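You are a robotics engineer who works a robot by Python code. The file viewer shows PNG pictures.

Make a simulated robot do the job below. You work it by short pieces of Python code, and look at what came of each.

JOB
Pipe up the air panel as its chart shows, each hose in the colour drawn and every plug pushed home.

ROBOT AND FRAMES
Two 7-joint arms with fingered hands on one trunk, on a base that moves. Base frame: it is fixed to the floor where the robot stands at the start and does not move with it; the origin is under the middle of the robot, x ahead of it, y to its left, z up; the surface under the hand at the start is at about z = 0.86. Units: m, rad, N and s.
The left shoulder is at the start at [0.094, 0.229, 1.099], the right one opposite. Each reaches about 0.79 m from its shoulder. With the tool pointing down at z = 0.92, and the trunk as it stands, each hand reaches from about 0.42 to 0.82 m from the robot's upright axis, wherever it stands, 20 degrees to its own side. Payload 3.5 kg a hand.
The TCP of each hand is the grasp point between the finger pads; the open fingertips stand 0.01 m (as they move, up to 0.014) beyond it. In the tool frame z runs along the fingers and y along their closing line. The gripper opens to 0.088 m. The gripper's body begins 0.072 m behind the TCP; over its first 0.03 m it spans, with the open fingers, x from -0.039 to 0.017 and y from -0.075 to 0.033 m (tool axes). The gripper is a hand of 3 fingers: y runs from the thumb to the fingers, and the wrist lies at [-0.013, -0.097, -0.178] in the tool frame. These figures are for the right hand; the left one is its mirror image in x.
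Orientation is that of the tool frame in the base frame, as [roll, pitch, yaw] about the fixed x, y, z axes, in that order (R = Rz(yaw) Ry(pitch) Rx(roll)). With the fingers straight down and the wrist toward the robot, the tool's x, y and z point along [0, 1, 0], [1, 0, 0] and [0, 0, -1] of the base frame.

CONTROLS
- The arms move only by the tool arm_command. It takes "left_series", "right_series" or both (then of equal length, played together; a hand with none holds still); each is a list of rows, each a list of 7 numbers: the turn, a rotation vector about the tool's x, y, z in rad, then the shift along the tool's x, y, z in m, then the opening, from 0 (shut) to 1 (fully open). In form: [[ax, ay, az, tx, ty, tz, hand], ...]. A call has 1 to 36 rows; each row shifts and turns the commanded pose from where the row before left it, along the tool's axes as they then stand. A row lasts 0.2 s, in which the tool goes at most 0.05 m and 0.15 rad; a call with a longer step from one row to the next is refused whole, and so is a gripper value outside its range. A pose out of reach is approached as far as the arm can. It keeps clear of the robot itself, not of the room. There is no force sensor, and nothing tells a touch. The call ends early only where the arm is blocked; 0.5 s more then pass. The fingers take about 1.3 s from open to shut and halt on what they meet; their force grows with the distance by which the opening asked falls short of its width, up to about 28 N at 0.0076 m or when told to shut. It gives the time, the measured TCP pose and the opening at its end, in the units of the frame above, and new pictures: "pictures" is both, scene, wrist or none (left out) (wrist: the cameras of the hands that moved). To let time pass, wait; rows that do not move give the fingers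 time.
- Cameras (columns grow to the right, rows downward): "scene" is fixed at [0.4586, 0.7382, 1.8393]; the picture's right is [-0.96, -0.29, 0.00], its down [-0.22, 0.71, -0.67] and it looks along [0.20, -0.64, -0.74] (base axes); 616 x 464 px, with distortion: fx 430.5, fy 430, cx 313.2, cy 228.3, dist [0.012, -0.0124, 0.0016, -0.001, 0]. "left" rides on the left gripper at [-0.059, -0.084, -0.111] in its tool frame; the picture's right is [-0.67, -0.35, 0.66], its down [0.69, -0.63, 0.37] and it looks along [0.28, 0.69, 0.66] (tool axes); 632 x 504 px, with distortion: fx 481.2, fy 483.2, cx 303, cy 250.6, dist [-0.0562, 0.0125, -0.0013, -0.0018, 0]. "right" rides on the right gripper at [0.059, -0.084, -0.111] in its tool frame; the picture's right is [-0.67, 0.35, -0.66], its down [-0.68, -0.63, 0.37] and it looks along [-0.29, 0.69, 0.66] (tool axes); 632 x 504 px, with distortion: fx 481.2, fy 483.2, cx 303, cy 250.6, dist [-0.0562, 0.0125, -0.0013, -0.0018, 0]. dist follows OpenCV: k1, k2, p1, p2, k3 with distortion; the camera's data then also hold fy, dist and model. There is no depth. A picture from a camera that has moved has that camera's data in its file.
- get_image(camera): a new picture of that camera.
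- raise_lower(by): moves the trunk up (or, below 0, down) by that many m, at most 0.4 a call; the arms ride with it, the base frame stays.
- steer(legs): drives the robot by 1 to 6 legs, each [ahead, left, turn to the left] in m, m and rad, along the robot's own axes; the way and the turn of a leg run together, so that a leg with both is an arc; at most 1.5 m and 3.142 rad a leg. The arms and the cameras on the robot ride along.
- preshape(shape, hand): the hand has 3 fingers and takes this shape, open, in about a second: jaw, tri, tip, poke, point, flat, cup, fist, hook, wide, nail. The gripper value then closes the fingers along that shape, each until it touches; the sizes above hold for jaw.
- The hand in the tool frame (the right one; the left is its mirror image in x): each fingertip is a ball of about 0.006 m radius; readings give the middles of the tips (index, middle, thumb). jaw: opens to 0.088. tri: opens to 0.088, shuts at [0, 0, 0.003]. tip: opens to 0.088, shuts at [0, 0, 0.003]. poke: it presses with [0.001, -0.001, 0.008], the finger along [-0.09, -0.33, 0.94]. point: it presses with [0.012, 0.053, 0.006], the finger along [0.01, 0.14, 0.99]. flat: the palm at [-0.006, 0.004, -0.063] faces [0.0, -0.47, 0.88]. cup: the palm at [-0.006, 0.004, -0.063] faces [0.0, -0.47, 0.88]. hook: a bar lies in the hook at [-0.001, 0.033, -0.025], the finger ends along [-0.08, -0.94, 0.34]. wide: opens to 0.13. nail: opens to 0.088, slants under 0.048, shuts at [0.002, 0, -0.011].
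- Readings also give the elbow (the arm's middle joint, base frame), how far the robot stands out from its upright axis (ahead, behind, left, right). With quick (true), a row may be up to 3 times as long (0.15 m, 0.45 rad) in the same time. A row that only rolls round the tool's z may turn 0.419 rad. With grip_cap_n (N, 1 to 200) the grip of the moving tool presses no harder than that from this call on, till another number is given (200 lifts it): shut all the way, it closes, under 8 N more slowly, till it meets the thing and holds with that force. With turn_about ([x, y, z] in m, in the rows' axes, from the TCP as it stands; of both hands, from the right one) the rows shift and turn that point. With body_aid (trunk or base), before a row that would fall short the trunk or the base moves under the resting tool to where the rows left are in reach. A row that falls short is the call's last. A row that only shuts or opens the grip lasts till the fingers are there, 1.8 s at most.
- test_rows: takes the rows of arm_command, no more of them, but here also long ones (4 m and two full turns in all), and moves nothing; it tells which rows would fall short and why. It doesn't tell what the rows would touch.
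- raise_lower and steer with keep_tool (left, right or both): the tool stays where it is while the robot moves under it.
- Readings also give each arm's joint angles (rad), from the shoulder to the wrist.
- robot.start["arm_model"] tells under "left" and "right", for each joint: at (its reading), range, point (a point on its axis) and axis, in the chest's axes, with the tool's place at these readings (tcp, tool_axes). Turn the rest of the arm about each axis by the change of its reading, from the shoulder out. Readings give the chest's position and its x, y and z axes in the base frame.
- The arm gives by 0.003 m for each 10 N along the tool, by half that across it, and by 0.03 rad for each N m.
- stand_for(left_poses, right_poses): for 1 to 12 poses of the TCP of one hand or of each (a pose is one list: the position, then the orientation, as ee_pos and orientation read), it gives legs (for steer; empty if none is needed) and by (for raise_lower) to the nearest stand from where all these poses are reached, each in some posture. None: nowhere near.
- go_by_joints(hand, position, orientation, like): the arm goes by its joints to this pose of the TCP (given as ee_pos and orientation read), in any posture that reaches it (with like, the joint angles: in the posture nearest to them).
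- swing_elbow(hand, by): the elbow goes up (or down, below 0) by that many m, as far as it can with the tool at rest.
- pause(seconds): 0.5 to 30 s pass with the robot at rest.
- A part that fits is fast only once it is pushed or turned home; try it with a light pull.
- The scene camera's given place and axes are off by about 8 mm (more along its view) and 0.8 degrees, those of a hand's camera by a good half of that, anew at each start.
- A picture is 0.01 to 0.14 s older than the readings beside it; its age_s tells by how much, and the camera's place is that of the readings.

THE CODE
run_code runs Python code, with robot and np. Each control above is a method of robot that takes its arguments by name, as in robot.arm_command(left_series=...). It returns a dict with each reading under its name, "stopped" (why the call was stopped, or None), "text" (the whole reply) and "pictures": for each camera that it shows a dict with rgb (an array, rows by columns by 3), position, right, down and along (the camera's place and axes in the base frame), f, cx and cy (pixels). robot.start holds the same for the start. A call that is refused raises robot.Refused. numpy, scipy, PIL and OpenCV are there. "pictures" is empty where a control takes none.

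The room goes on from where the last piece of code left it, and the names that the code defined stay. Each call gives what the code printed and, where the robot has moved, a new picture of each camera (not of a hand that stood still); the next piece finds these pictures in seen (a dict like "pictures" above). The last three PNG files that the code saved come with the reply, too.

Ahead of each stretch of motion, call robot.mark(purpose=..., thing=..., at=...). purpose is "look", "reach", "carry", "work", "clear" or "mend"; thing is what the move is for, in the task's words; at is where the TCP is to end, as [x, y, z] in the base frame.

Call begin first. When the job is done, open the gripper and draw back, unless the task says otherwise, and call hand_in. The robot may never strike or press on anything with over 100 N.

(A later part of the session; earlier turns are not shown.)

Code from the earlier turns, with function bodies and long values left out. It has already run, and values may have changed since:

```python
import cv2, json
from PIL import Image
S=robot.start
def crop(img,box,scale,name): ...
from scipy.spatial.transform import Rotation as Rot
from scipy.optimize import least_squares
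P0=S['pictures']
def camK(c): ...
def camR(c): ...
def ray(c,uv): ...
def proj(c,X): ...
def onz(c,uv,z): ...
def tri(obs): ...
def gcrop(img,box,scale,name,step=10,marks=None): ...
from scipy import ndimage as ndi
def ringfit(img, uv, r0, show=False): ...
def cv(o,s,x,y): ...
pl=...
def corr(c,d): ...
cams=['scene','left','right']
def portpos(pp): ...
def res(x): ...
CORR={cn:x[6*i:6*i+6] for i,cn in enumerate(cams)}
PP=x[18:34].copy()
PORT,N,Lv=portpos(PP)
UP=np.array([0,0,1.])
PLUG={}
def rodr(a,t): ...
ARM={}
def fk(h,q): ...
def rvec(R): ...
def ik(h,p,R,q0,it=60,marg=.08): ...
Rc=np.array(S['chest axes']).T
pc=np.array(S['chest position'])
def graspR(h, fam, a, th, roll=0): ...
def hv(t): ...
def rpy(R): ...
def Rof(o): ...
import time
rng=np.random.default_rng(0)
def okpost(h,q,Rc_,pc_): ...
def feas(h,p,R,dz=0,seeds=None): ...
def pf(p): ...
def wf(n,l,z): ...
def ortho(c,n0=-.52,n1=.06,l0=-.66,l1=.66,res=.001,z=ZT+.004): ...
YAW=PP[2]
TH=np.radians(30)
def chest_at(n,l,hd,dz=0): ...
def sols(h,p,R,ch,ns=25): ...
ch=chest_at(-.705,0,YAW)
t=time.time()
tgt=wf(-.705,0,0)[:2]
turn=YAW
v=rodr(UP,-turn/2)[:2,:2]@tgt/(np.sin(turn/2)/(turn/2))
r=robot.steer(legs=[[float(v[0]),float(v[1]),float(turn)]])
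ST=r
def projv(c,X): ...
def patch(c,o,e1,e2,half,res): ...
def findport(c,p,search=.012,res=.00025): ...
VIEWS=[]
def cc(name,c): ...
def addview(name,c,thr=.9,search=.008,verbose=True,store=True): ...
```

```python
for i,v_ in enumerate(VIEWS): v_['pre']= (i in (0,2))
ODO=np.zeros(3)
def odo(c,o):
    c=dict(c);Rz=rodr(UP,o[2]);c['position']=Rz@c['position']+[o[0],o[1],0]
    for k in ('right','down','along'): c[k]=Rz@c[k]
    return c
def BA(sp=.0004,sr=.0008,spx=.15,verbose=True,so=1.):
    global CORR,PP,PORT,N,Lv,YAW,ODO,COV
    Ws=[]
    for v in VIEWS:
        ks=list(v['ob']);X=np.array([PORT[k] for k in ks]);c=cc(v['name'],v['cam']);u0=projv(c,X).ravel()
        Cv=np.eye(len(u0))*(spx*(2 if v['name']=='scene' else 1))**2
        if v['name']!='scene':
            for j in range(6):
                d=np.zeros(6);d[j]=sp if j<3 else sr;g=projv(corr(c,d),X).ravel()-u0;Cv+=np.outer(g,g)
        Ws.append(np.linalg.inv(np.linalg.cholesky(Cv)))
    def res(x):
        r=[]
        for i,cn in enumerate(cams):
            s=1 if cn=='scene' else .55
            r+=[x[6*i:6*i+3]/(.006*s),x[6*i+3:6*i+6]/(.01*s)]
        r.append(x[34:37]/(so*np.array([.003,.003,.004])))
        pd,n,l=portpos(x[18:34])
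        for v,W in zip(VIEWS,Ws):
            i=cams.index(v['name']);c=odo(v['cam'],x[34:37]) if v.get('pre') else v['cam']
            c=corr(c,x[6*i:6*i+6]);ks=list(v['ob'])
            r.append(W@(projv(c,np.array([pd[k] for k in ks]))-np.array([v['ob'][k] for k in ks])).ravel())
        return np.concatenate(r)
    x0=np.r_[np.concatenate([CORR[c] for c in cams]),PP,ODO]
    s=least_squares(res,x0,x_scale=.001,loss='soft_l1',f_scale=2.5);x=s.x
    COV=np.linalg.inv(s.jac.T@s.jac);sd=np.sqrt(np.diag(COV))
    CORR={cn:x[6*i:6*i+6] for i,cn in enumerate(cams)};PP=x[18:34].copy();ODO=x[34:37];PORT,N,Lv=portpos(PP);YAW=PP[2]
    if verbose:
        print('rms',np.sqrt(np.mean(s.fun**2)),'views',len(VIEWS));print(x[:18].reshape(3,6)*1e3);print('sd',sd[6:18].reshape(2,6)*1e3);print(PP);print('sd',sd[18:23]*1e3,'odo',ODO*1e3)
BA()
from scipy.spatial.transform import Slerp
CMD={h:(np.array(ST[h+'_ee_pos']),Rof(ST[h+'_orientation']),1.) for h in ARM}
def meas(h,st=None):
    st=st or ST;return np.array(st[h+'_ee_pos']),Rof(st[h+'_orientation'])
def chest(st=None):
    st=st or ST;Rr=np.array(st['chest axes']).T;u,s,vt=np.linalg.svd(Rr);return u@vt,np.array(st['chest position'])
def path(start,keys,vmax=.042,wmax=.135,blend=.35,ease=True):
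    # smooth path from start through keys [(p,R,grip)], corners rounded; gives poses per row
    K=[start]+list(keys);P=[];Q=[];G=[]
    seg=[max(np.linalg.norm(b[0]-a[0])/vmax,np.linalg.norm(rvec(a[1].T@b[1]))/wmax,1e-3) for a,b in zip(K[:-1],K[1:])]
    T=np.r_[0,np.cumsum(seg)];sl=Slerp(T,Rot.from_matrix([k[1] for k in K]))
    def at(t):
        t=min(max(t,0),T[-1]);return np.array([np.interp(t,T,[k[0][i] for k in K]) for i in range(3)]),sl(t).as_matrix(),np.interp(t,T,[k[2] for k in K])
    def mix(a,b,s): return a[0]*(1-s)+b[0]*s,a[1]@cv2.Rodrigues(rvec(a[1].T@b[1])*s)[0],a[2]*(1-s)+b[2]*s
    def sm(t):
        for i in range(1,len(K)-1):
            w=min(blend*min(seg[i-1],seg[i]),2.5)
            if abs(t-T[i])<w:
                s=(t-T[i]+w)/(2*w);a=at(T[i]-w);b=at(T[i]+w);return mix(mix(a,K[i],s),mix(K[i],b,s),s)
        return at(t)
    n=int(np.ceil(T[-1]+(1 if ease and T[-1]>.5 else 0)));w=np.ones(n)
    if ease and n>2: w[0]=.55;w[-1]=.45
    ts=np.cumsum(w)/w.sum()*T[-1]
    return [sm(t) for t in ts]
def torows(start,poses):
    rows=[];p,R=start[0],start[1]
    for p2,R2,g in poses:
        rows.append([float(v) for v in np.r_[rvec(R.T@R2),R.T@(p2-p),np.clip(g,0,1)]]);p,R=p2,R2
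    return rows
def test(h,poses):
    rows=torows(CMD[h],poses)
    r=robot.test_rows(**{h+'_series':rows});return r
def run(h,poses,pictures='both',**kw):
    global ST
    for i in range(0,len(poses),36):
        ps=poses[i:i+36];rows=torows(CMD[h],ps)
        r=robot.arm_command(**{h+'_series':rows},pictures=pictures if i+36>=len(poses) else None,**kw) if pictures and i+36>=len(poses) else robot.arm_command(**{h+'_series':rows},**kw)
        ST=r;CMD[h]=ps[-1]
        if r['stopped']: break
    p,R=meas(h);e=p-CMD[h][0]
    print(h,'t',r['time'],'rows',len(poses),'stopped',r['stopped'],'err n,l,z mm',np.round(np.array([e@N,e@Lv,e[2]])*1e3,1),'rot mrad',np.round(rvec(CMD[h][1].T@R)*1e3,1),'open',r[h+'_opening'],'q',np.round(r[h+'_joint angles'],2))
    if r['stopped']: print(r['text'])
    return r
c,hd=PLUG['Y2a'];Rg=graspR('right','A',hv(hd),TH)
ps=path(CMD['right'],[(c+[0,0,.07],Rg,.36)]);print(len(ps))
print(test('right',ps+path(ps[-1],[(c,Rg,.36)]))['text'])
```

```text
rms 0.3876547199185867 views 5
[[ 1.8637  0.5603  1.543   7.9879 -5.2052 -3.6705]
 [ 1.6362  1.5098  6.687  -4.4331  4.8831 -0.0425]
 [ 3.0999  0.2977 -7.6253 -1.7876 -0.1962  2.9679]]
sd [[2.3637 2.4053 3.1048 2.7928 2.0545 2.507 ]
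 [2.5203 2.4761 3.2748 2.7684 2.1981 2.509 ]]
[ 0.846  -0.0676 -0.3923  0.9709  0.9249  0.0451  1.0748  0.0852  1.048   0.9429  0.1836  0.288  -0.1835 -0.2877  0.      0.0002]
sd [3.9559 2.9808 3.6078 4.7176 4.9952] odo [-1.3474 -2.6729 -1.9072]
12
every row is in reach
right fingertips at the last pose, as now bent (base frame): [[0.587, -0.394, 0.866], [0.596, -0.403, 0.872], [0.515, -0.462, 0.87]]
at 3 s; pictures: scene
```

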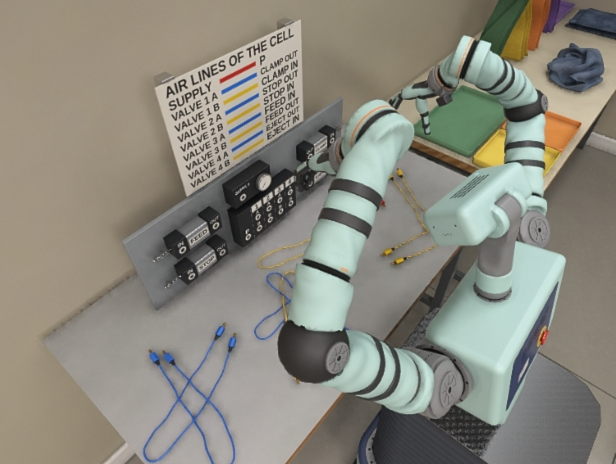

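```python
robot.mark(purpose='reach',thing='first plug of the yellow hose for valve 4 B to EJECT IN',at=list(c))
r=run('right',ps[:6],pictures='wrist');mid=r['pictures']['right'];addview('right',mid)
r=run('right',ps[6:],pictures='wrist');print(r['right_fingertips'],r['right_elbow'],r['chest position'])
Image.fromarray(mid['rgb']).save('a.png')
```

```text
right t 4.9 rows 6 stopped None err n,l,z mm [-1.2 -1.5  2. ] rot mrad [ 0.2 -4.  -0.3] open 0.0617 q [ 1.68  1.85 -0.94  2.04  2.12 -1.38  0.48]
right ports l,z offsets mm: 4B(6.4,-1.0;0.97) CO(5.9,-0.0;0.97) EO(5.8,-0.8;0.97) EI(5.2,-0.7;0.97)
right t 6.6 rows 6 stopped None err n,l,z mm [-4.1  0.7  1.2] rot mrad [-3.6  2.6  3.5] open 0.0287 q [ 1.25  1.8  -1.13  1.66  2.41 -0.77 -1.11]
[[0.0048, 0.0191, 0.0032], [-0.0084, 0.0208, 0.0028], [0.0006, -0.0201, 0.0022]] [0.1512, -0.3442, 1.1437] [0.2326, 0.1853, 1.0733]
at 7 s; pictures: scene, right, a.png
```

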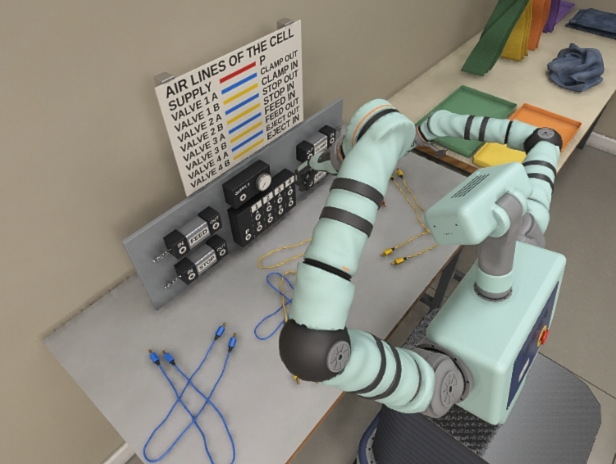

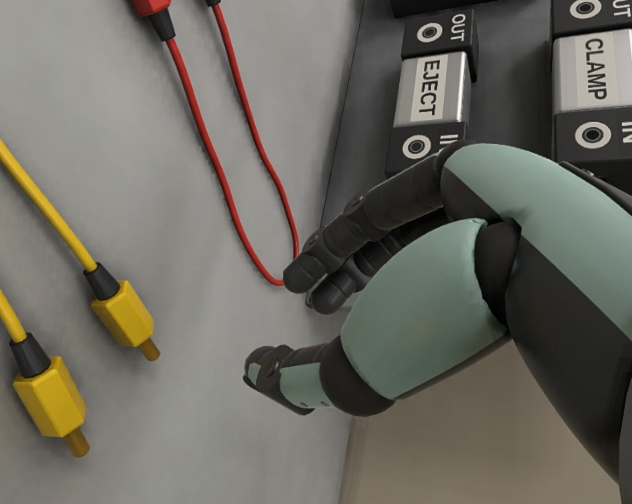

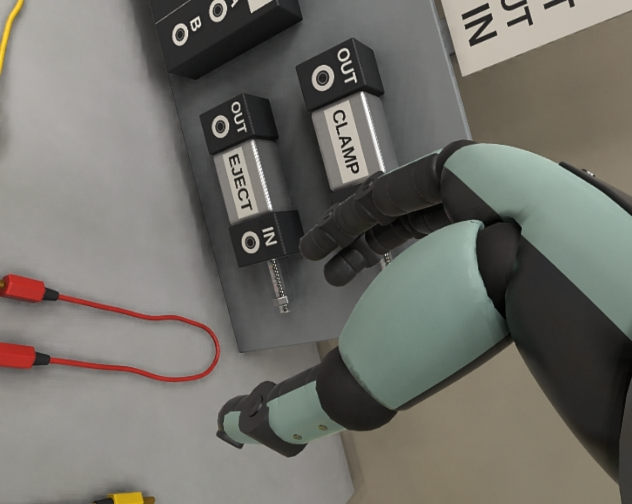

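```python
r2=robot.get_image(camera='right');print(r2['text'])
v1=r2['pictures']['right']
print(v1['position']-r['pictures']['right']['position'])
addview('right',r['pictures']['right'],store=False)
addview('right',v1);BA()
for v in VIEWS: addview(v['name'],odo(v['cam'],ODO) if v.get('pre') else v['cam'],store=False) if v['name']!='scene' else None
gcrop(v1['rgb'],(0,240,200,480),5,'a.png')
gcrop(v1['rgb'],(220,200,420,440),5,'b.png',marks=projv(cc('right',v1),meas('right')[0]+np.array(ST['right_fingertips'])@meas('right')[1].T))
```

```text
taken
[0. 0. 0.]
right ports l,z offsets mm: 
right ports l,z offsets mm: 
rms 0.45835037170075377 views 6
[[  4.8251   1.7617   4.1652   6.8859  -2.6553  -2.8423]
 [  4.8038   4.9299   3.7484  -3.3084   6.2075   1.7846]
 [  0.3891   4.4967 -10.784   -3.5579  -0.5597   4.5107]]
sd [[2.0269 1.9487 2.6681 2.5032 1.8966 2.1468]
 [2.0794 1.5829 2.6336 2.4088 2.0378 2.0589]]
[ 0.8382 -0.0655 -0.3946  0.9714  0.9256  0.0449  1.0748  0.0848  1.0482  0.9436  0.1827  0.2865 -0.1826 -0.2862 -0.      0.0002]
sd [1.8439 1.4377 3.062  2.9859 3.0744] odo [-0.3894  0.495  -1.7643]
left ports l,z offsets mm: P(-0.4,-0.4;0.98) S(-0.3,-0.4;0.99) 1A(-0.4,-0.4;0.99) 1B(-0.4,-0.4;0.98) 2A(-0.5,-0.4;0.99) 2B(-0.4,-0.3;0.98) 3A(-0.4,-0.3;0.99) 3B(-0.4,-0.3;0.98) 4B(-0.4,-0.3;0.98) FO(-0.4,-0.5;0.99) FI(-0.4,-0.5;0.98) SO(-0.3,-0.5;0.98) SI(-0.4,-0.6;0.98)
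left ports l,z offsets mm: P(0.5,0.9;0.98) S(0.3,0.7;0.98) 1A(0.4,0.8;0.98) 1B(0.5,0.9;0.98) 2A(0.4,0.8;0.98) 2B(0.5,0.9;0.98) 3A(0.4,0.7;0.98) 3B(0.6,0.8;0.98) 4A(0.5,0.7;0.98) 4B(0.6,0.8;0.98) FO(0.3,0.8;0.98) FI(0.2,0.8;0.98) SO(0.3,0.9;0.98) SI(0.3,0.9;0.98)
right ports l,z offsets mm: P(0.2,0.3;0.98) 1A(0.2,0.4;0.97) 1B(0.3,0.4;0.98) 2A(0.2,0.4;0.98) 2B(0.3,0.3;0.98) 3A(0.2,0.4;0.98) 3B(0.3,0.3;0.98) 4A(0.3,0.3;0.98) 4B(0.3,0.3;0.98) CO(0.2,0.4;0.98) EO(0.3,0.3;0.98) EI(0.2,0.2;0.98)
right ports l,z offsets mm: 1A(-0.7,-0.3;0.98) 1B(-0.7,-0.3;0.98) 2A(-0.7,-0.3;0.98) 2B(-0.7,-0.3;0.98) 3A(-0.8,-0.3;0.98) 3B(-0.7,-0.3;0.98) 4A(-0.7,-0.3;0.98) 4B(-0.7,-0.3;0.98) CO(-0.8,-0.2;0.98) CI(-0.8,-0.5;0.92) EO(-0.7,-0.3;0.98) EI(-0.7,-0.2;0.98)
right ports l,z offsets mm: 4B(0.5,-0.4;0.98) CO(0.5,-0.3;0.97) EO(0.5,-0.4;0.97) EI(0.4,-0.3;0.97)
at 7 s; pictures: a.png, b.png
```

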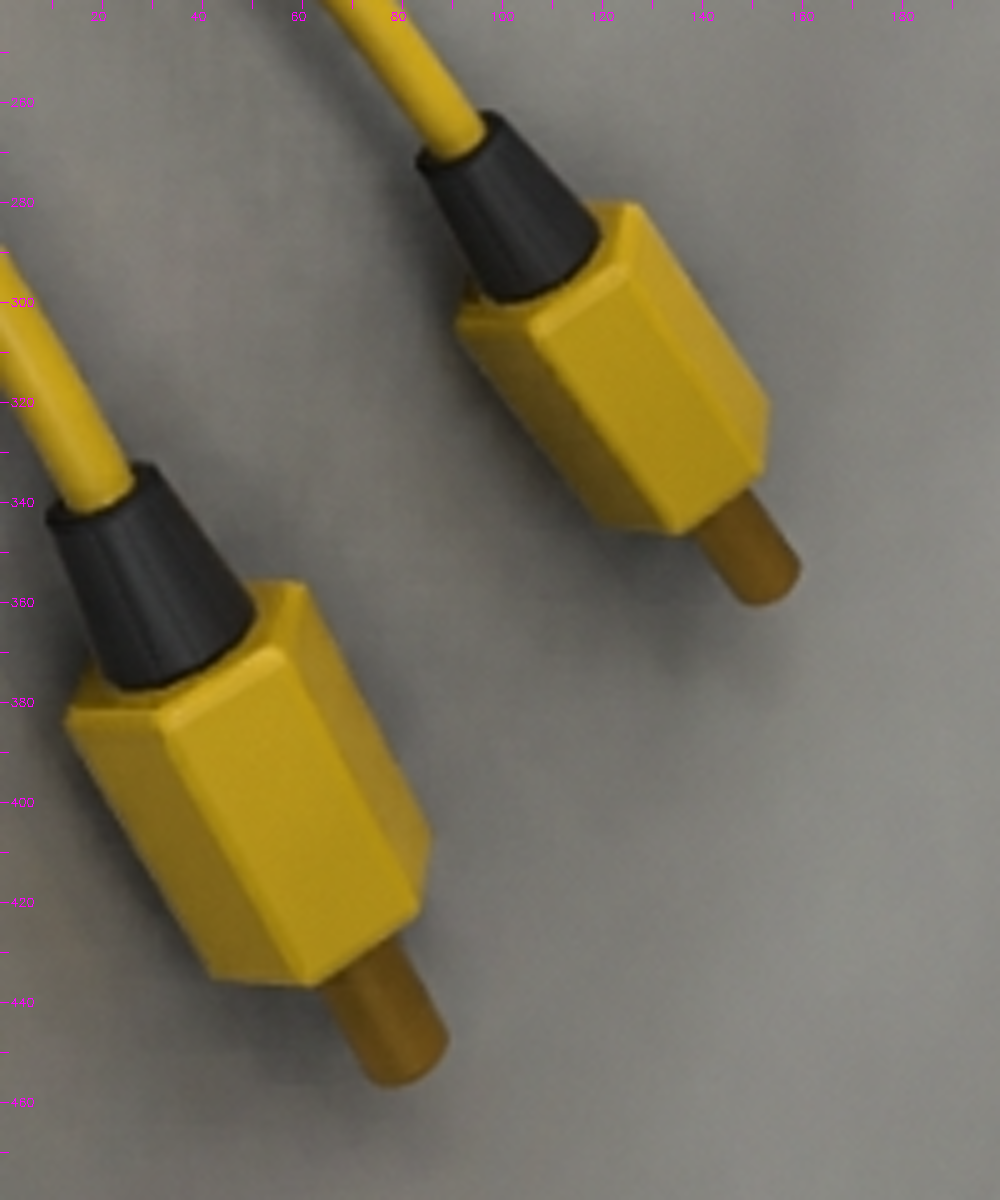

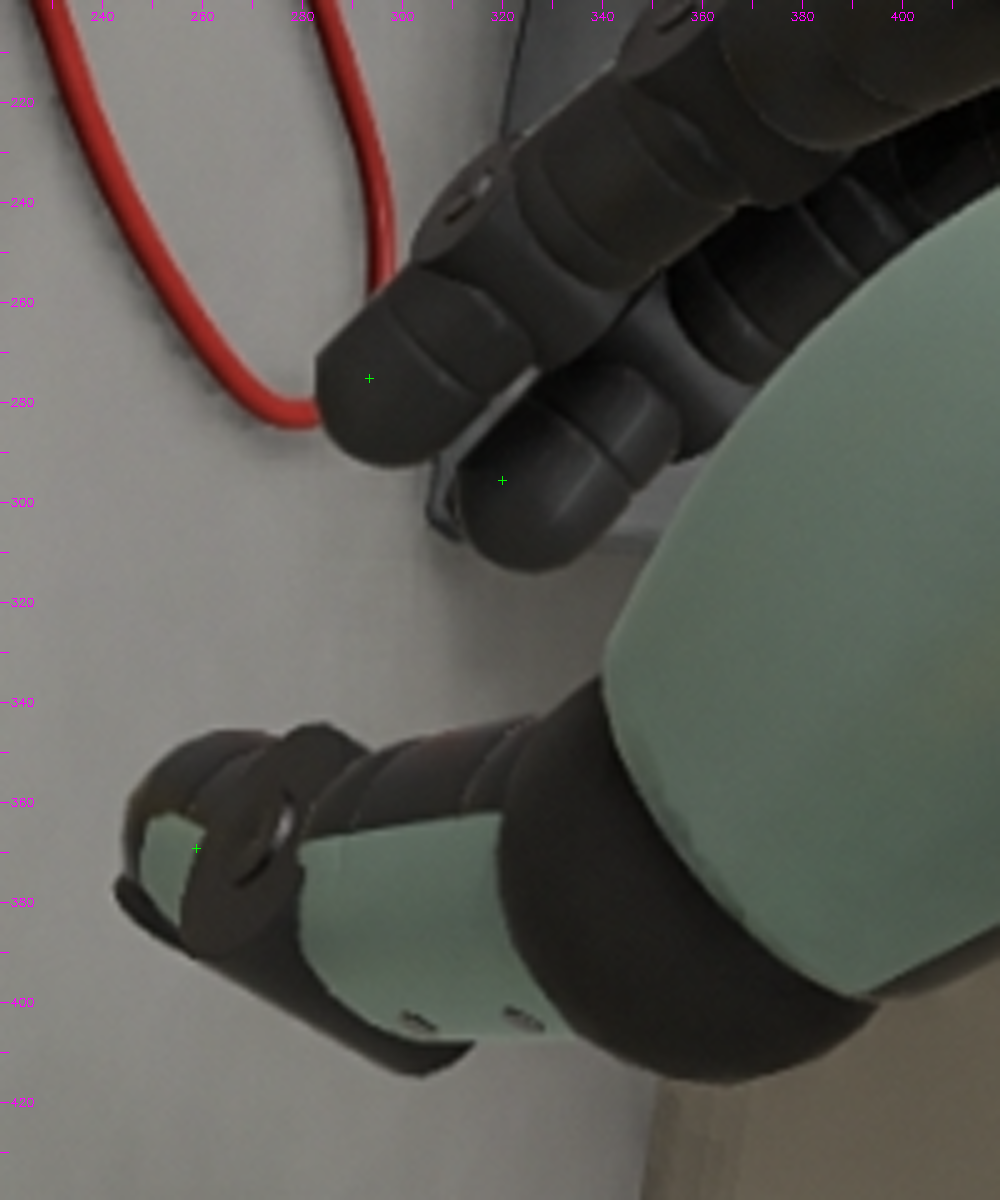

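```python
addview('right',v1,search=.015);BA()
for v in VIEWS: addview(v['name'],odo(v['cam'],ODO) if v.get('pre') else v['cam'],store=False) if v['name']!='scene' else None
print(projv(cc('right',v1),meas('right')[0]+np.array(ST['right_fingertips'])@meas('right')[1].T))
print(projv(v1,meas('right')[0]+np.array(ST['right_fingertips'])@meas('right')[1].T))
gcrop(v1['rgb'],(380,0,632,200),4,'a.png',marks=projv(cc('right',v1),np.array(list(PORT.values()))))
for st,pic in ((S,P0['right']),(ST,v1)):
    p,R=meas('right',st);print(R.T@(pic['position']-p),R.T@camR(pic))
```

```text
right ports l,z offsets mm: CI(-0.3,-1.2;0.95) EO(-0.1,-1.1;0.97) EI(-0.2,-1.2;0.96)
rms 0.4610497059990442 views 7
[[  4.9392   2.7043   2.3074   6.6232  -2.894   -3.9103]
 [  4.9915   5.7496   3.5316  -4.1732   6.0466   1.223 ]
 [ -0.0364   5.065  -10.8477  -3.2419  -0.8833   3.6419]]
sd [[1.8905 1.6322 2.5991 2.1506 1.8435 1.8611]
 [1.8828 1.3207 2.3863 2.257  1.5443 1.4822]]
[ 0.8387 -0.0651 -0.3935  0.9699  0.9239  0.045   1.0735  0.085   1.0468  0.942   0.1831  0.2872 -0.183  -0.287  -0.      0.0003]
sd [1.5064 1.1465 2.4405 2.6367 2.6757] odo [-0.6209  0.3903 -1.769 ]
left ports l,z offsets mm: P(-0.4,-0.4;0.98) S(-0.3,-0.4;0.99) 1A(-0.4,-0.4;0.99) 1B(-0.4,-0.4;0.98) 2A(-0.5,-0.4;0.99) 2B(-0.4,-0.3;0.98) 3A(-0.4,-0.3;0.99) 3B(-0.4,-0.3;0.98) 4B(-0.4,-0.3;0.98) FO(-0.4,-0.5;0.99) FI(-0.4,-0.5;0.98) SO(-0.3,-0.5;0.98) SI(-0.3,-0.6;0.97)
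left ports l,z offsets mm: P(0.5,1.0;0.98) S(0.3,0.7;0.99) 1A(0.4,0.8;0.98) 1B(0.5,0.9;0.98) 2A(0.4,0.8;0.98) 2B(0.5,0.9;0.98) 3A(0.4,0.8;0.98) 3B(0.6,0.9;0.98) 4A(0.5,0.7;0.98) 4B(0.6,0.9;0.98) FO(0.3,0.8;0.98) FI(0.2,0.9;0.98) SO(0.3,1.0;0.98) SI(0.3,1.0;0.98)
right ports l,z offsets mm: P(0.2,0.2;0.98) 1A(0.2,0.3;0.97) 1B(0.2,0.2;0.98) 2A(0.2,0.2;0.98) 2B(0.3,0.2;0.98) 3A(0.2,0.3;0.98) 3B(0.3,0.2;0.98) 4A(0.3,0.2;0.98) 4B(0.3,0.2;0.98) CO(0.2,0.3;0.98) EO(0.2,0.2;0.98) EI(0.2,0.1;0.98)
right ports l,z offsets mm: 1A(-0.7,-0.5;0.98) 1B(-0.7,-0.5;0.98) 2A(-0.7,-0.5;0.98) 2B(-0.7,-0.5;0.98) 3A(-0.8,-0.5;0.98) 3B(-0.7,-0.4;0.97) 4A(-0.7,-0.4;0.98) 4B(-0.7,-0.5;0.98) CO(-0.8,-0.4;0.98) CI(-0.8,-0.6;0.91) EO(-0.7,-0.4;0.98) EI(-0.8,-0.4;0.98)
right ports l,z offsets mm: 4B(0.5,-0.1;0.98) CO(0.5,0.1;0.97) EO(0.4,-0.0;0.97) EI(0.4,0.1;0.97)
right ports l,z offsets mm: CI(-0.0,-0.2;0.96) EO(0.0,-0.2;0.97) EI(0.1,-0.2;0.96)
[[294.7839 273.8226]
 [321.2908 294.2228]
 [260.3446 367.3222]]
[[293.58   292.0323]
 [321.7345 313.365 ]
 [255.9256 395.8665]]
[ 0.0584 -0.0846 -0.1113] [[-0.67   -0.6864 -0.2828]
 [ 0.3503 -0.6282  0.6947]
 [-0.6545  0.3663  0.6614]]
[ 0.0584 -0.084  -0.1116] [[-0.6714 -0.6844 -0.2841]
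 [ 0.3483 -0.6299  0.6942]
 [-0.6541  0.3672  0.6613]]
at 7 s; pictures: a.png
```

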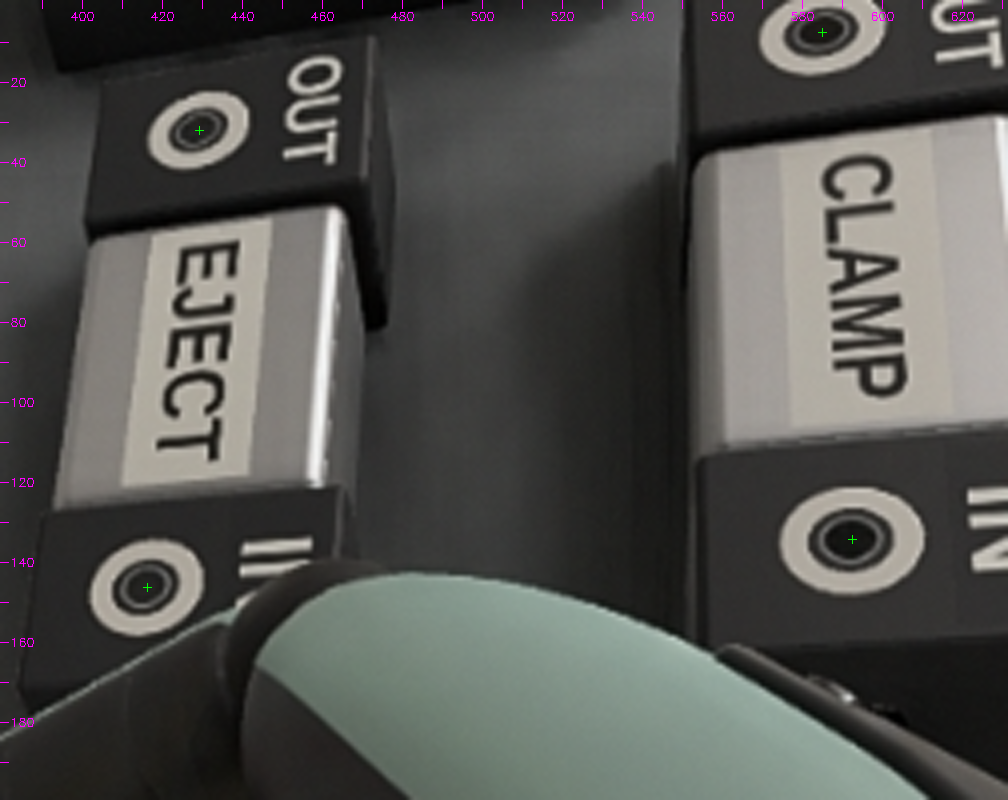

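```python
def satmap(rgb):
    f=rgb.astype('f');mx=f.max(2);mn=f.min(2);return (mx-mn)/(mx+12)
SH=np.array([.0092,.025,.0028,.014,.0058,.0038,.011])  # corner radius, body length, pin r, pin length, boot r1, r2, boot length
a24=np.linspace(0,2*np.pi,20,endpoint=False)
def parts(c,a,roll,sh=None,ref=None):
    rc,lb,rp,lp,r1,r2,lc=SH if sh is None else sh
    ref=UP if ref is None else ref
    s=np.cross(ref,a);s/=np.linalg.norm(s);u=np.cross(a,s)
    ring=lambda r,t,an:c+t*a+r*(np.cos(an)[:,None]*s+np.sin(an)[:,None]*u)
    h6=np.arange(6)*np.pi/3+roll;ch=.0007
    return (np.r_[ring(rc,lb/2-ch,h6),ring(rc,-lb/2+ch,h6),ring(rc-ch,lb/2,h6),ring(rc-ch,-lb/2,h6)],
            np.r_[ring(rp,lb/2,a24),ring(rp,lb/2+lp-.0008,a24),ring(rp-.0008,lb/2+lp,a24)],
            np.r_[ring(r1,-lb/2,a24),ring(r2,-lb/2-lc,a24)])
def hull(uv):
    i=cv2.convexHull(uv.astype('f'),returnPoints=False).ravel();return uv[i]
def sdist(uv,px):
    H=hull(uv);e=np.roll(H,-1,0)-H;L=np.linalg.norm(e,axis=1);k=L>1e-6;H=H[k];e=e[k]/L[k,None];n=np.c_[e[:,1],-e[:,0]]
    d=(n*H).sum(1)
    if (n@H.mean(0)-d).max()>0: n=-n;d=-d
    return (px@n.T-d).max(1)
sig=lambda t:1/(1+np.exp(np.clip(t,-30,30)))
def occ(cam,c,a,roll,px,s,sh=None,ref=None):
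    b,p,t=[sdist(projv(cam,X),px) for X in parts(c,a,roll,sh,ref)]
    ob,op,ot=sig(b/s),sig(p/s),sig(t/s)
    if (cam['position']-c)@a<-(SH[1]/2): col=np.maximum(ob,op)*(1-ot);boot=ot
    else: col=np.maximum(ob,op);boot=ot*(1-ob)
    return col,boot,np.minimum(np.minimum(b,p),t)
def band(cam,c,a,roll,w,ref=None):
    uv=projv(cam,np.concatenate(parts(c,a,roll,None,ref)));H,W=cam['rgb'].shape[:2]
    x0,y0=np.maximum(uv.min(0)-w-1,0).astype(int);x1,y1=np.minimum(uv.max(0)+w+2,[W,H]).astype(int)
    ys,xs=np.mgrid[y0:y1,x0:x1];px=np.c_[xs.ravel(),ys.ravel()].astype(float)
    if len(px)==0: return px
    d=occ(cam,c,a,roll,px,1,None,ref)[2]
    hs=sdist(projv(cam,np.array([c-a*t+.0035*e for t in (SH[1]/2+SH[6]-.001,.045) for e in np.r_[np.eye(3),-np.eye(3)]])),px)
    return px[(d<w)&(hs>0)]
def maps(cam):
    rgb=cam['rgb'];s=np.clip((satmap(rgb)-.2)/.4,0,1);mx=rgb.max(2).astype('f')
    return s,np.clip((95-mx)/35,0,1)*(1-s)
def draw(cam,c,a,roll,name=None,scale=5,pad=25,ref=None,extra=None):
    Ps=[projv(cam,X) for X in parts(c,a,roll,None,ref)];uv=np.concatenate(Ps)
    x0,y0=np.maximum(uv.min(0)-pad,0).astype(int);x1,y1=(uv.max(0)+pad).astype(int)
    im=gcrop(cam['rgb'],(x0,y0,x1,y1),scale,None,marks=extra)
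    for q in Ps: cv2.polylines(im,[((hull(q)-[x0,y0]+.5)*scale).astype(np.int32)],True,(0,255,0),1)
    if name: Image.fromarray(im).save(name)
    return im
def tile(ims,name):
    H=max(i.shape[0] for i in ims);Image.fromarray(np.concatenate([np.pad(i,((0,H-i.shape[0]),(0,4),(0,0))) for i in ims],1)).save(name)
v0=VIEWS[2];vA=cc('right',odo(VIEWS[2]['cam'],ODO));vB=cc('right',VIEWS[3]['cam']);vC=cc('right',mid);vD=cc('right',v1)
def init2(cam,tip,end,z=.869):
    t=onz(cam,tip,z);e=onz(cam,end,z);d=t-e;h=np.arctan2(d[1],d[0]);return np.r_[((t+e)/2-.0015*hv(h))[:2],h]
o5=((0,240),5);o6=((0,280),5)
ini={'Y2a':init2(vD,cv(*o5,765,575),cv(*o5,460,138)),'Y2b':init2(vD,cv(*o5,400,1048),cv(*o5,100,490)),
'Y1a':init2(vB,cv(*o6,401,293),cv(*o6,299,76)),'Y1b':init2(vB,cv(*o6,193,383),cv(*o6,85,152)),'R1':init2(vB,cv(*o6,657,574),cv(*o6,845,460)),'R2':init2(vB,cv(*o6,756,756),cv(*o6,938,632))}
jobs=[('Y2a',vD),('Y2b',vD),('Y1a',vA),('Y1b',vA),('Y1a',vB),('Y1b',vB),('R1',vA),('R2',vA),('R1',vB),('R2',vB),('R1',vC),('R2',vC),('R1',vD)]
ks=list(ini);x=np.r_[.869,SH,np.concatenate([ini[k] for k in ks]),np.zeros(2*len(jobs))]
for w,s in ((8,2),(5,1),(4,.5)):
    B_=[]
    for j,(k,cam) in enumerate(jobs):
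        q=x[8+3*ks.index(k):][:3];px=band(cam,np.r_[q[:2]+x[26+2*j:28+2*j],x[0]],hv(q[2]),0,w);m=maps(cam);ii=px.astype(int)
        B_.append((px,m[0][ii[:,1],ii[:,0]],m[1][ii[:,1],ii[:,0]]))
    def res(x):
        r=[x[26:]/.0006*.7]
        for j,((k,cam),(px,mc,mb)) in enumerate(zip(jobs,B_)):
            q=x[8+3*ks.index(k):][:3];col,boot,_=occ(cam,np.r_[q[:2]+x[26+2*j:28+2*j],x[0]],hv(q[2]),0,px,s,x[1:8]);r+=[col-mc,.5*(boot-mb)]
        return np.concatenate(r)
    x=least_squares(res,x,x_scale=.001,diff_step=None,max_nfev=12).x;SH=x[1:8].copy();print(x[:8]*1e3)
for i,k in enumerate(ks): q=x[8+3*i:][:3];PLUG[k]=(np.r_[q[:2],x[0]],q[2]);print(k,pf(PLUG[k][0]),np.degrees(q[2]-YAW))
print(x[26:]*1e3)
tile([draw(vD,PLUG[k][0],hv(PLUG[k][1]),0) for k in ('Y2a','Y2b')],'a.png')
tile([draw(vB,PLUG[k][0],hv(PLUG[k][1]),0,scale=8,pad=8) for k in ('Y1a','R1')],'b.png')
```

```text
[878.5159   8.0279  22.3571   2.6294  13.8301   4.1424   5.2227   9.3943]
Traceback (most recent call last):
  File "code17", line 60, in <module>
    q=x[8+3*ks.index(k):][:3];px=band(cam,np.r_[q[:2]+x[26+2*j:28+2*j],x[0]],hv(q[2]),0,w);m=maps(cam);ii=px.astype(int)
                                 ~~~~^^^^^^^^^^^^^^^^^^^^^^^^^^^^^^^^^^^^^^^^^^^^^^^^^^^^^
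  File "code17", line 32, in band
    ys,xs=np.mgrid[y0:y1,x0:x1];px=np.c_[xs.ravel(),ys.ravel()].astype(float)
          ~~~~~~~~^^^^^^^^^^^^^
ValueError: negative dimensions are not allowed
at 7 s; pictures: none, as the robot has not moved
```

```python
for k,a_,b_ in [('Y1a',(401,293),(299,76)),('Y1b',(193,383),(85,152)),('R1',(657,574),(845,460)),('R2',(756,756),(938,632))]:
    print(k,tri([(vA,pl['right'][k][0]),(vB,cv(*o6,*a_))]),tri([(vA,pl['right'][k][1]),(vB,cv(*o6,*b_))]))
tile([draw(cam,np.r_[ini[k][:2],.869],hv(ini[k][2]),0,scale=4,pad=15) for k,cam in [('Y2a',vD),('R1',vA),('R1',vB),('R1',vC),('R2',vC)]],'a.png')
```

```text
Y1a (array([ 0.6037, -0.179 ,  0.8714]), [array([-0.2,  0. ]), array([ 0.3, -0.1])]) (array([ 0.6383, -0.1444,  0.8769]), [array([ 0.4, -0. ]), array([-0.4,  0.1])])
Y1b (array([ 0.5746, -0.1467,  0.8702]), [array([ 0.2, -0. ]), array([-0.2,  0.1])]) (array([ 0.6099, -0.1128,  0.8754]), [array([0.3, 0. ]), array([-0.4,  0.1])])
R1 (array([ 0.5607, -0.2448,  0.8747]), [array([ 0.5, -0. ]), array([-0.5,  0.2])]) (array([ 0.5958, -0.2815,  0.8748]), [array([-0.2,  0. ]), array([ 0.2, -0.1])])
R2 (array([ 0.5294, -0.2751,  0.8747]), [array([ 0.7, -0.1]), array([-0.6,  0.3])]) (array([ 0.5642, -0.3122,  0.8744]), [array([-0.1,  0. ]), array([ 0.1, -0. ])])
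at 7 s; pictures: a.png
```

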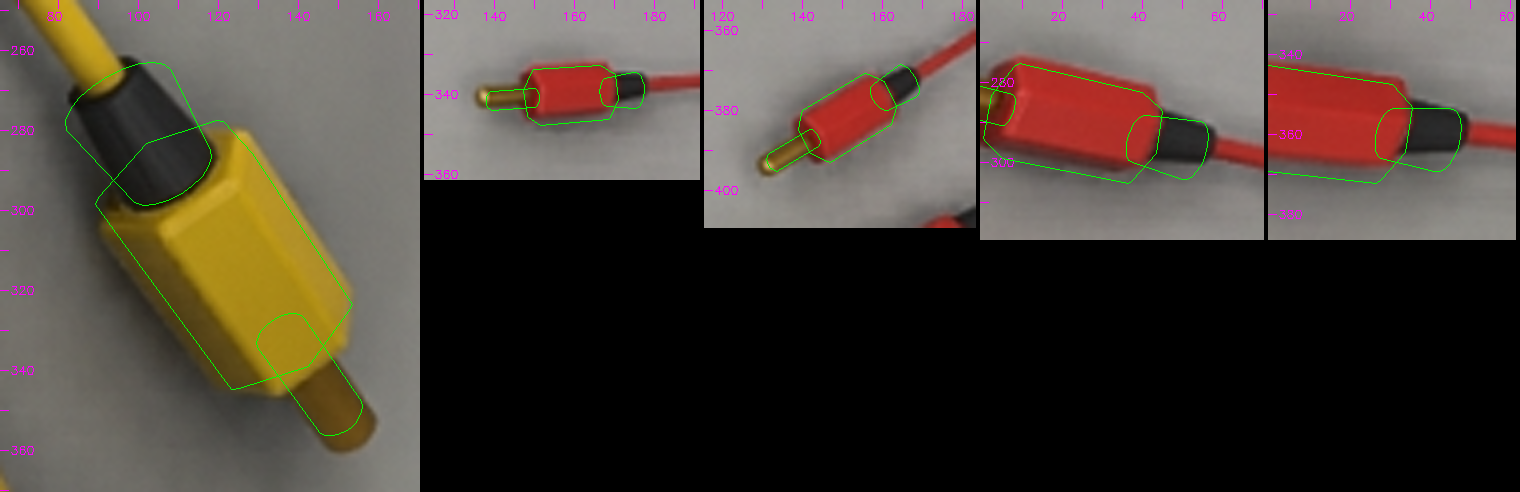

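```python
SH=np.array([.0082,.023,.0027,.014,.0052,.0036,.010])
def av(h,p): return np.array([np.cos(h)*np.cos(p),np.sin(h)*np.cos(p),np.sin(p)])
z0=.875
ini={'Y2a':init2(vD,cv(*o5,765,575),cv(*o5,460,138),z0),'Y2b':init2(vD,cv(*o5,400,1048),cv(*o5,100,490),z0),
'Y1a':init2(vB,cv(*o6,401,293),cv(*o6,299,76),z0),'Y1b':init2(vB,cv(*o6,193,383),cv(*o6,85,152),z0),'R1':init2(vB,cv(*o6,657,574),cv(*o6,845,460),z0),'R2':init2(vB,cv(*o6,756,756),cv(*o6,938,632),z0)}
jobs=jobs[:12]
def fitshape(roll0):
    global SH
    x=np.r_[z0,SH,np.concatenate([np.r_[ini[k],0,roll0] for k in ks]),np.zeros(2*len(jobs))];o=8+5*len(ks)
    for w,s in ((7,1.2),(5,.7),(4,.5)):
        B_=[]
        for j,(k,cam) in enumerate(jobs):
            q=x[8+5*ks.index(k):][:5];px=band(cam,np.r_[q[:2]+x[o+2*j:o+2+2*j],x[0]],av(q[2],q[3]),q[4],w);m=maps(cam);ii=px.astype(int)
            B_.append((px,m[0][ii[:,1],ii[:,0]],m[1][ii[:,1],ii[:,0]]))
        def res(x):
            r=[x[o:]/.0006*.7]
            for j,((k,cam),(px,mc,mb)) in enumerate(zip(jobs,B_)):
                q=x[8+5*ks.index(k):][:5];col,boot,_=occ(cam,np.r_[q[:2]+x[o+2*j:o+2+2*j],x[0]],av(q[2],q[3]),q[4],px,s,x[1:8]);r+=[col-mc,.5*(boot-mb)]
            return np.concatenate(r)
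        so=least_squares(res,x,x_scale='jac',max_nfev=12);x=so.x;SH=x[1:8].copy();print(x[:8]*1e3,so.cost)
    return x
x=fitshape(.3)
FP={}
for i,k in enumerate(ks): q=x[8+5*i:][:5];FP[k]=(np.r_[q[:2],x[0]],av(q[2],q[3]),q[4]);print(k,pf(FP[k][0]),np.degrees([q[2]-YAW,q[3],q[4]]))
print(x[38:]*1e3)
tile([draw(vD,*FP[k]) for k in ('Y2a','Y2b')],'a.png')
tile([draw(vB,*FP[k],scale=8,pad=8) for k in ('Y1a','R1')],'b.png')
```

```text
[872.3539   7.7969  24.036    2.7264  14.2544   4.5669   4.6497  10.5144] 365.7397688801467
[871.3377   7.8582  24.182    2.7535  14.4668   4.5757   4.4643  10.5689] 236.430855097594
[870.891    7.8824  24.2565   2.764   14.5327   4.5867   4.3306  10.683 ] 187.32715558676537
Y2a [-0.1319 -0.4496  0.8709] [-25.3355  -0.0176  29.9896]
Y2b [-0.1509 -0.4843  0.8709] [-38.0174  -0.157   22.2897]
Y1a [-0.1616 -0.1713  0.8709] [-117.7705    6.051    22.848 ]
Y1b [-0.2012 -0.1528  0.8709] [-116.9747    4.8341   19.0999]
R1 [-0.1618 -0.2837  0.8709] [156.9721   2.1284  26.825 ]
R2 [-0.1793 -0.3241  0.8709] [156.4451   1.2221  13.2994]
[ 0.003   0.      0.0014  0.0007  0.174   0.3298  0.2246  0.3654 -0.1781 -0.3327 -0.2297 -0.3647  0.1172  0.1189  0.0397  0.1113 -0.245  -0.3425
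 -0.2904 -0.3961  0.1183  0.2304  0.2495  0.2871]
at 7 s; pictures: a.png, b.png
```

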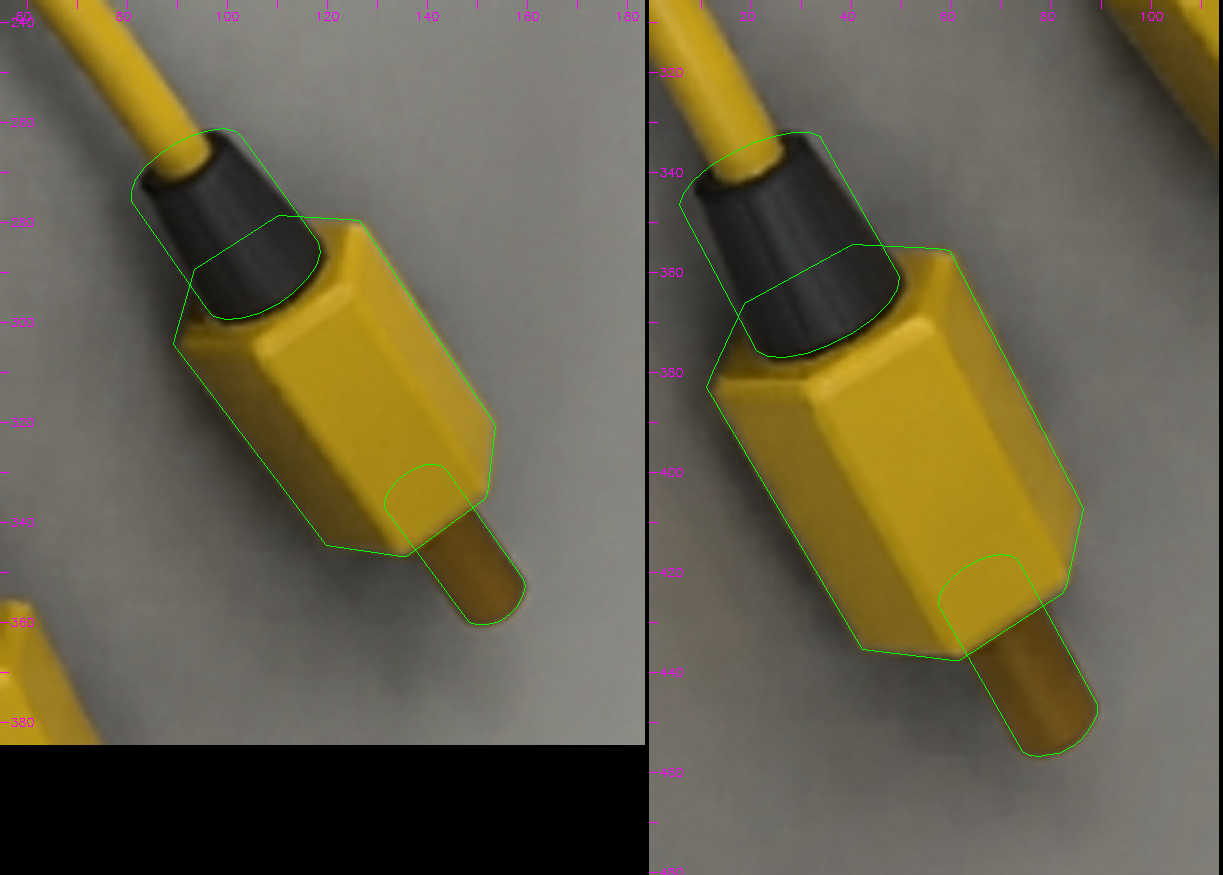

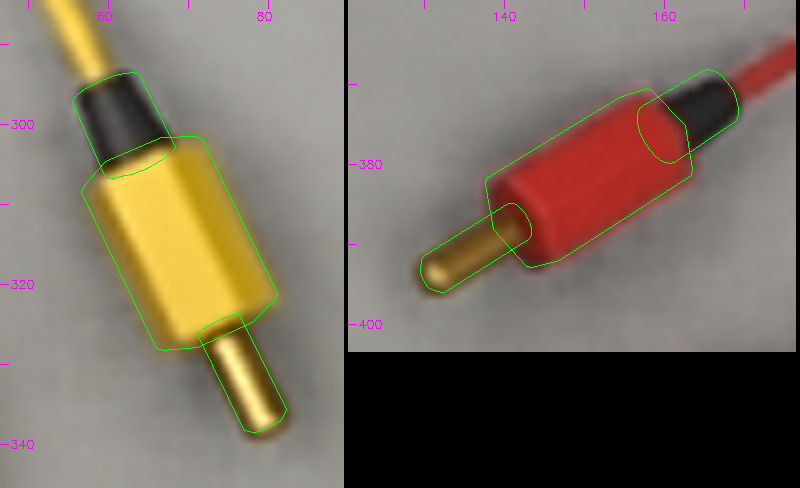

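```python
SH=np.array([.0078,.0242,.00272,.0144,.0047,.0033,.010]);ZP=.871;ZT=.863
def maps(cam):
    rgb=cam['rgb'];s=np.clip((satmap(rgb)-.22)/.4,0,1);mx=rgb.max(2).astype('f')
    return s,np.clip((72-mx)/25,0,1)*(1-s)
def rebase(h):
    p,R=meas(h);CMD[h]=(p,R,CMD[h][2])
def gpose(h,c,a,th=TH,up=.003,back=.0042,roll=0):
    a=np.array([a[0],a[1],0]);a/=np.linalg.norm(a)
    return c-back*a+up*UP,graspR(h,'A',a,th,roll)
LOG=[]
def logrel(h,r):
    if h in r['pictures']:
        p,R=meas(h,r);pic=r['pictures'][h];LOG.append((h,R.T@(pic['position']-p),R.T@camR(pic)))
c,a,ro=FP['Y2a'];pg,Rg=gpose('right',c,a)
rebase('right')
robot.mark(purpose='reach',thing='first plug of the yellow hose for valve 4 B to EJECT IN',at=list(pg))
ps=path(CMD['right'],[(pg,Rg,.36)],vmax=.025)
r=run('right',ps,pictures='wrist');logrel('right',r);print(r['right_fingertips'],r['right_ee_pos'])
cam=cc('right',r['pictures']['right']);draw(cam,c,a,ro,'a.png',pad=60,scale=4)
```

```text
right t 8.0 rows 4 stopped None err n,l,z mm [ 2.9 -1.5 -0.2] rot mrad [ 3.6  0.6 -0.1] open 0.0306 q [ 1.16  1.75 -1.22  1.65  2.46 -0.6  -1.34]
[[0.0046, 0.0227, 0.0035], [-0.009, 0.0228, 0.0026], [0.0003, -0.022, 0.003]] [0.5438, -0.4292, 0.8737]
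at 8 s; pictures: scene, right, a.png
```

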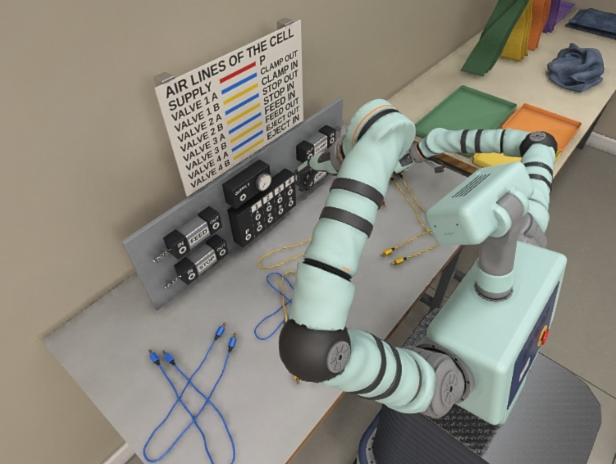

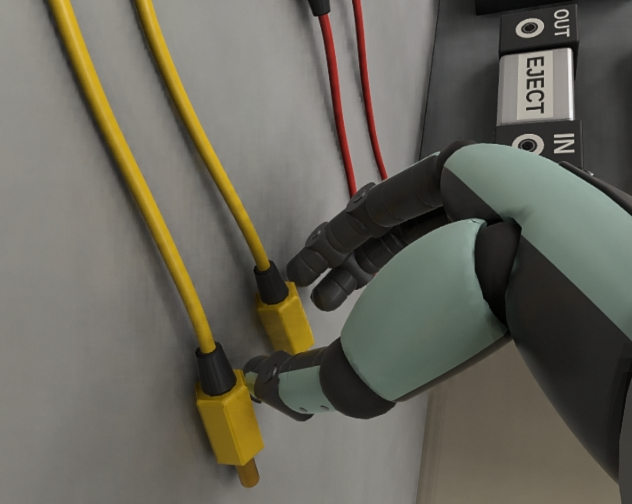

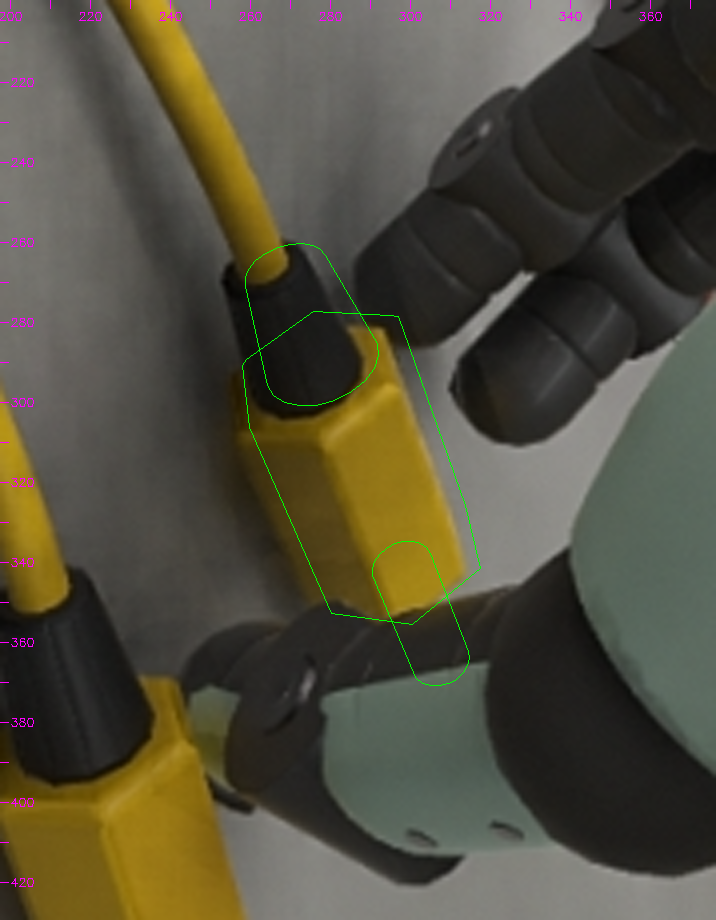

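```python
def fitplug(views,c,a,roll,ref=None,prior=None,sched=((9,1.6),(5,.8),(3.5,.5)),bw=.5,verbose=False):
    # views: list of (cam, mask or None, weight); prior(c,a)-> extra residuals
    ref_=UP if ref is None else ref
    s_=np.cross(ref_,a);s_/=np.linalg.norm(s_);u_=np.cross(a,s_);a0=a.copy();c0=c.copy()
    def un(x):
        aa=a0+x[3]*s_+x[4]*u_;return c0+x[:3],aa/np.linalg.norm(aa),x[5]
    x=np.r_[np.zeros(5),roll];MP=[maps(v[0]) for v in views]
    for w,s in sched:
        B_=[]
        for (cam,mask,wt),m in zip(views,MP):
            px=band(cam,*un(x),w,ref_);ii=px.astype(int)
            if mask is not None: k=~mask[ii[:,1],ii[:,0]];px=px[k];ii=ii[k]
            B_.append((cam,px,m[0][ii[:,1],ii[:,0]],m[1][ii[:,1],ii[:,0]],wt))
        def res(x):
            cc_,aa,ro=un(x);r=[]
            for cam,px,mc,mb,wt in B_:
                col,boot,_=occ(cam,cc_,aa,ro,px,s,None,ref_);r+=[wt*(col-mc),wt*bw*(boot-mb)]
            if prior: r.append(np.atleast_1d(prior(cc_,aa)))
            return np.concatenate(r)
        so=least_squares(res,x,x_scale=[.001]*3+[.03,.03,.1],max_nfev=15);x=so.x
    if verbose: print('cost',round(so.cost,1),'n',len(so.fun),'sd',np.sqrt(np.diag(np.linalg.inv(so.jac.T@so.jac)))*[1e3,1e3,1e3,57,57,57])
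    return (*un(x),so.cost/len(so.fun))
def polymask(polys,shape=(504,632)):
    m=np.zeros(shape,np.uint8)
    for p in polys: cv2.fillPoly(m,[np.array(p,np.int32)],1)
    return m>0
mk=polymask([[(240,360),(262,352),(280,346),(300,350),(325,342),(345,325),(400,420),(300,425),(255,405)],[(284,262),(305,240),(360,240),(350,300),(325,314),(308,300),(296,285),(285,278)]])
p,R=meas('right')
for k in ('Y2a','Y2b'):
    f=fitplug([(cam,mk,1)],*FP[k],verbose=True);print(k,pf(f[0]),'in tool',R.T@(f[0]-p),R.T@f[1],np.degrees(f[2]))
    f=fitplug([(cam,mk,1),(vD,None,1)],*FP[k],verbose=True);print(k,'both',pf(f[0]),'in tool',R.T@(f[0]-p),R.T@f[1],np.degrees(f[2]))
    if k=='Y2a': fa=f
addview('right',r['pictures']['right'],store=False)
print(LOG[-1])
draw(cam,*fa[:3],'a.png',pad=40,scale=5)
```

```text
cost 45.0 n 7534 sd [1.3744 0.2281 0.7791 1.2616 0.9008 1.6883]
Y2a [-0.1337 -0.4519  0.8709] in tool [ 0.0012 -0.0027  0.0025] [-0.8868 -0.0742  0.4562] 31.15426130900635
cost 112.5 n 15570 sd [0.1832 0.0651 0.1343 0.2836 0.3212 1.1821]
Y2a both [-0.1284 -0.4491  0.8675] in tool [-0.0002  0.0021  0.0073] [-0.8782 -0.0129  0.4781] 33.65392420379259
cost 75.6 n 13532 sd [0.5386 0.2197 0.3595 0.2931 0.3028 0.9208]
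Y2b [-0.1515 -0.4852  0.8699] in tool [ 0.0033 -0.0405  0.0026] [-0.846  -0.2206  0.4854] 25.50575982206362
cost 203.0 n 24832 sd [0.1112 0.0601 0.0974 0.164  0.197  0.8379]
Y2b both [-0.1478 -0.4848  0.8675] in tool [ 0.0017 -0.0385  0.0063] [-0.8544 -0.2378  0.462 ] 28.78990331977728
right ports l,z offsets mm: EO(-0.4,-0.7;0.97)
('right', array([ 0.0591, -0.0856, -0.1106]), array([[-0.6711, -0.685 , -0.2837],
       [ 0.3487, -0.6293,  0.6945],
       [-0.6543,  0.3671,  0.6612]]))
at 8 s; pictures: a.png
```

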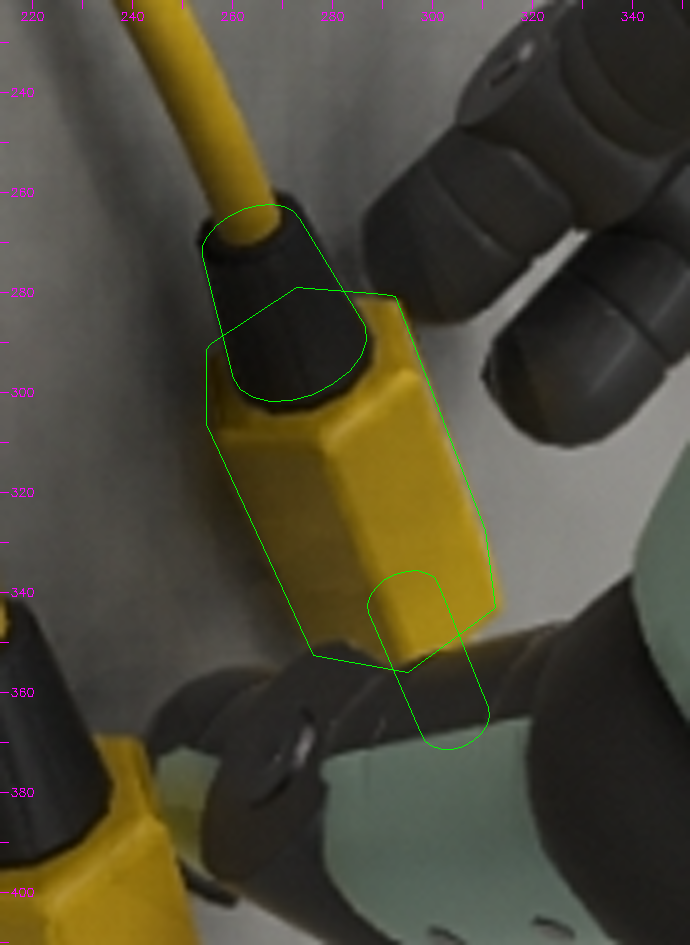

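```python
p,R,g=CMD['right']
r=run('right',[(p-.0025*UP,R,g),(p-.0025*UP,R,0.)],pictures='wrist');logrel('right',r);print(r['right_fingertips'],r['right_ee_pos'])
cam2=cc('right',r['pictures']['right']);print(cam2['position']-cam['position'])
gcrop(cam2['rgb'],(210,230,370,420),6,'a.png')
```

```text
right t 9.6 rows 2 stopped None err n,l,z mm [ 2.3 -1.2  1.4] rot mrad [ 3.6  0.6 -0.1] open 0.0054 q [ 1.15  1.75 -1.22  1.65  2.46 -0.6  -1.35]
[[0.0019, 0.0101, 0.0041], [-0.0095, 0.0082, 0.0031], [-0.001, -0.0098, 0.0025]] [0.5433, -0.4287, 0.8728]
[-0.0004  0.0006 -0.0011]
at 10 s; pictures: scene, right, a.png
```

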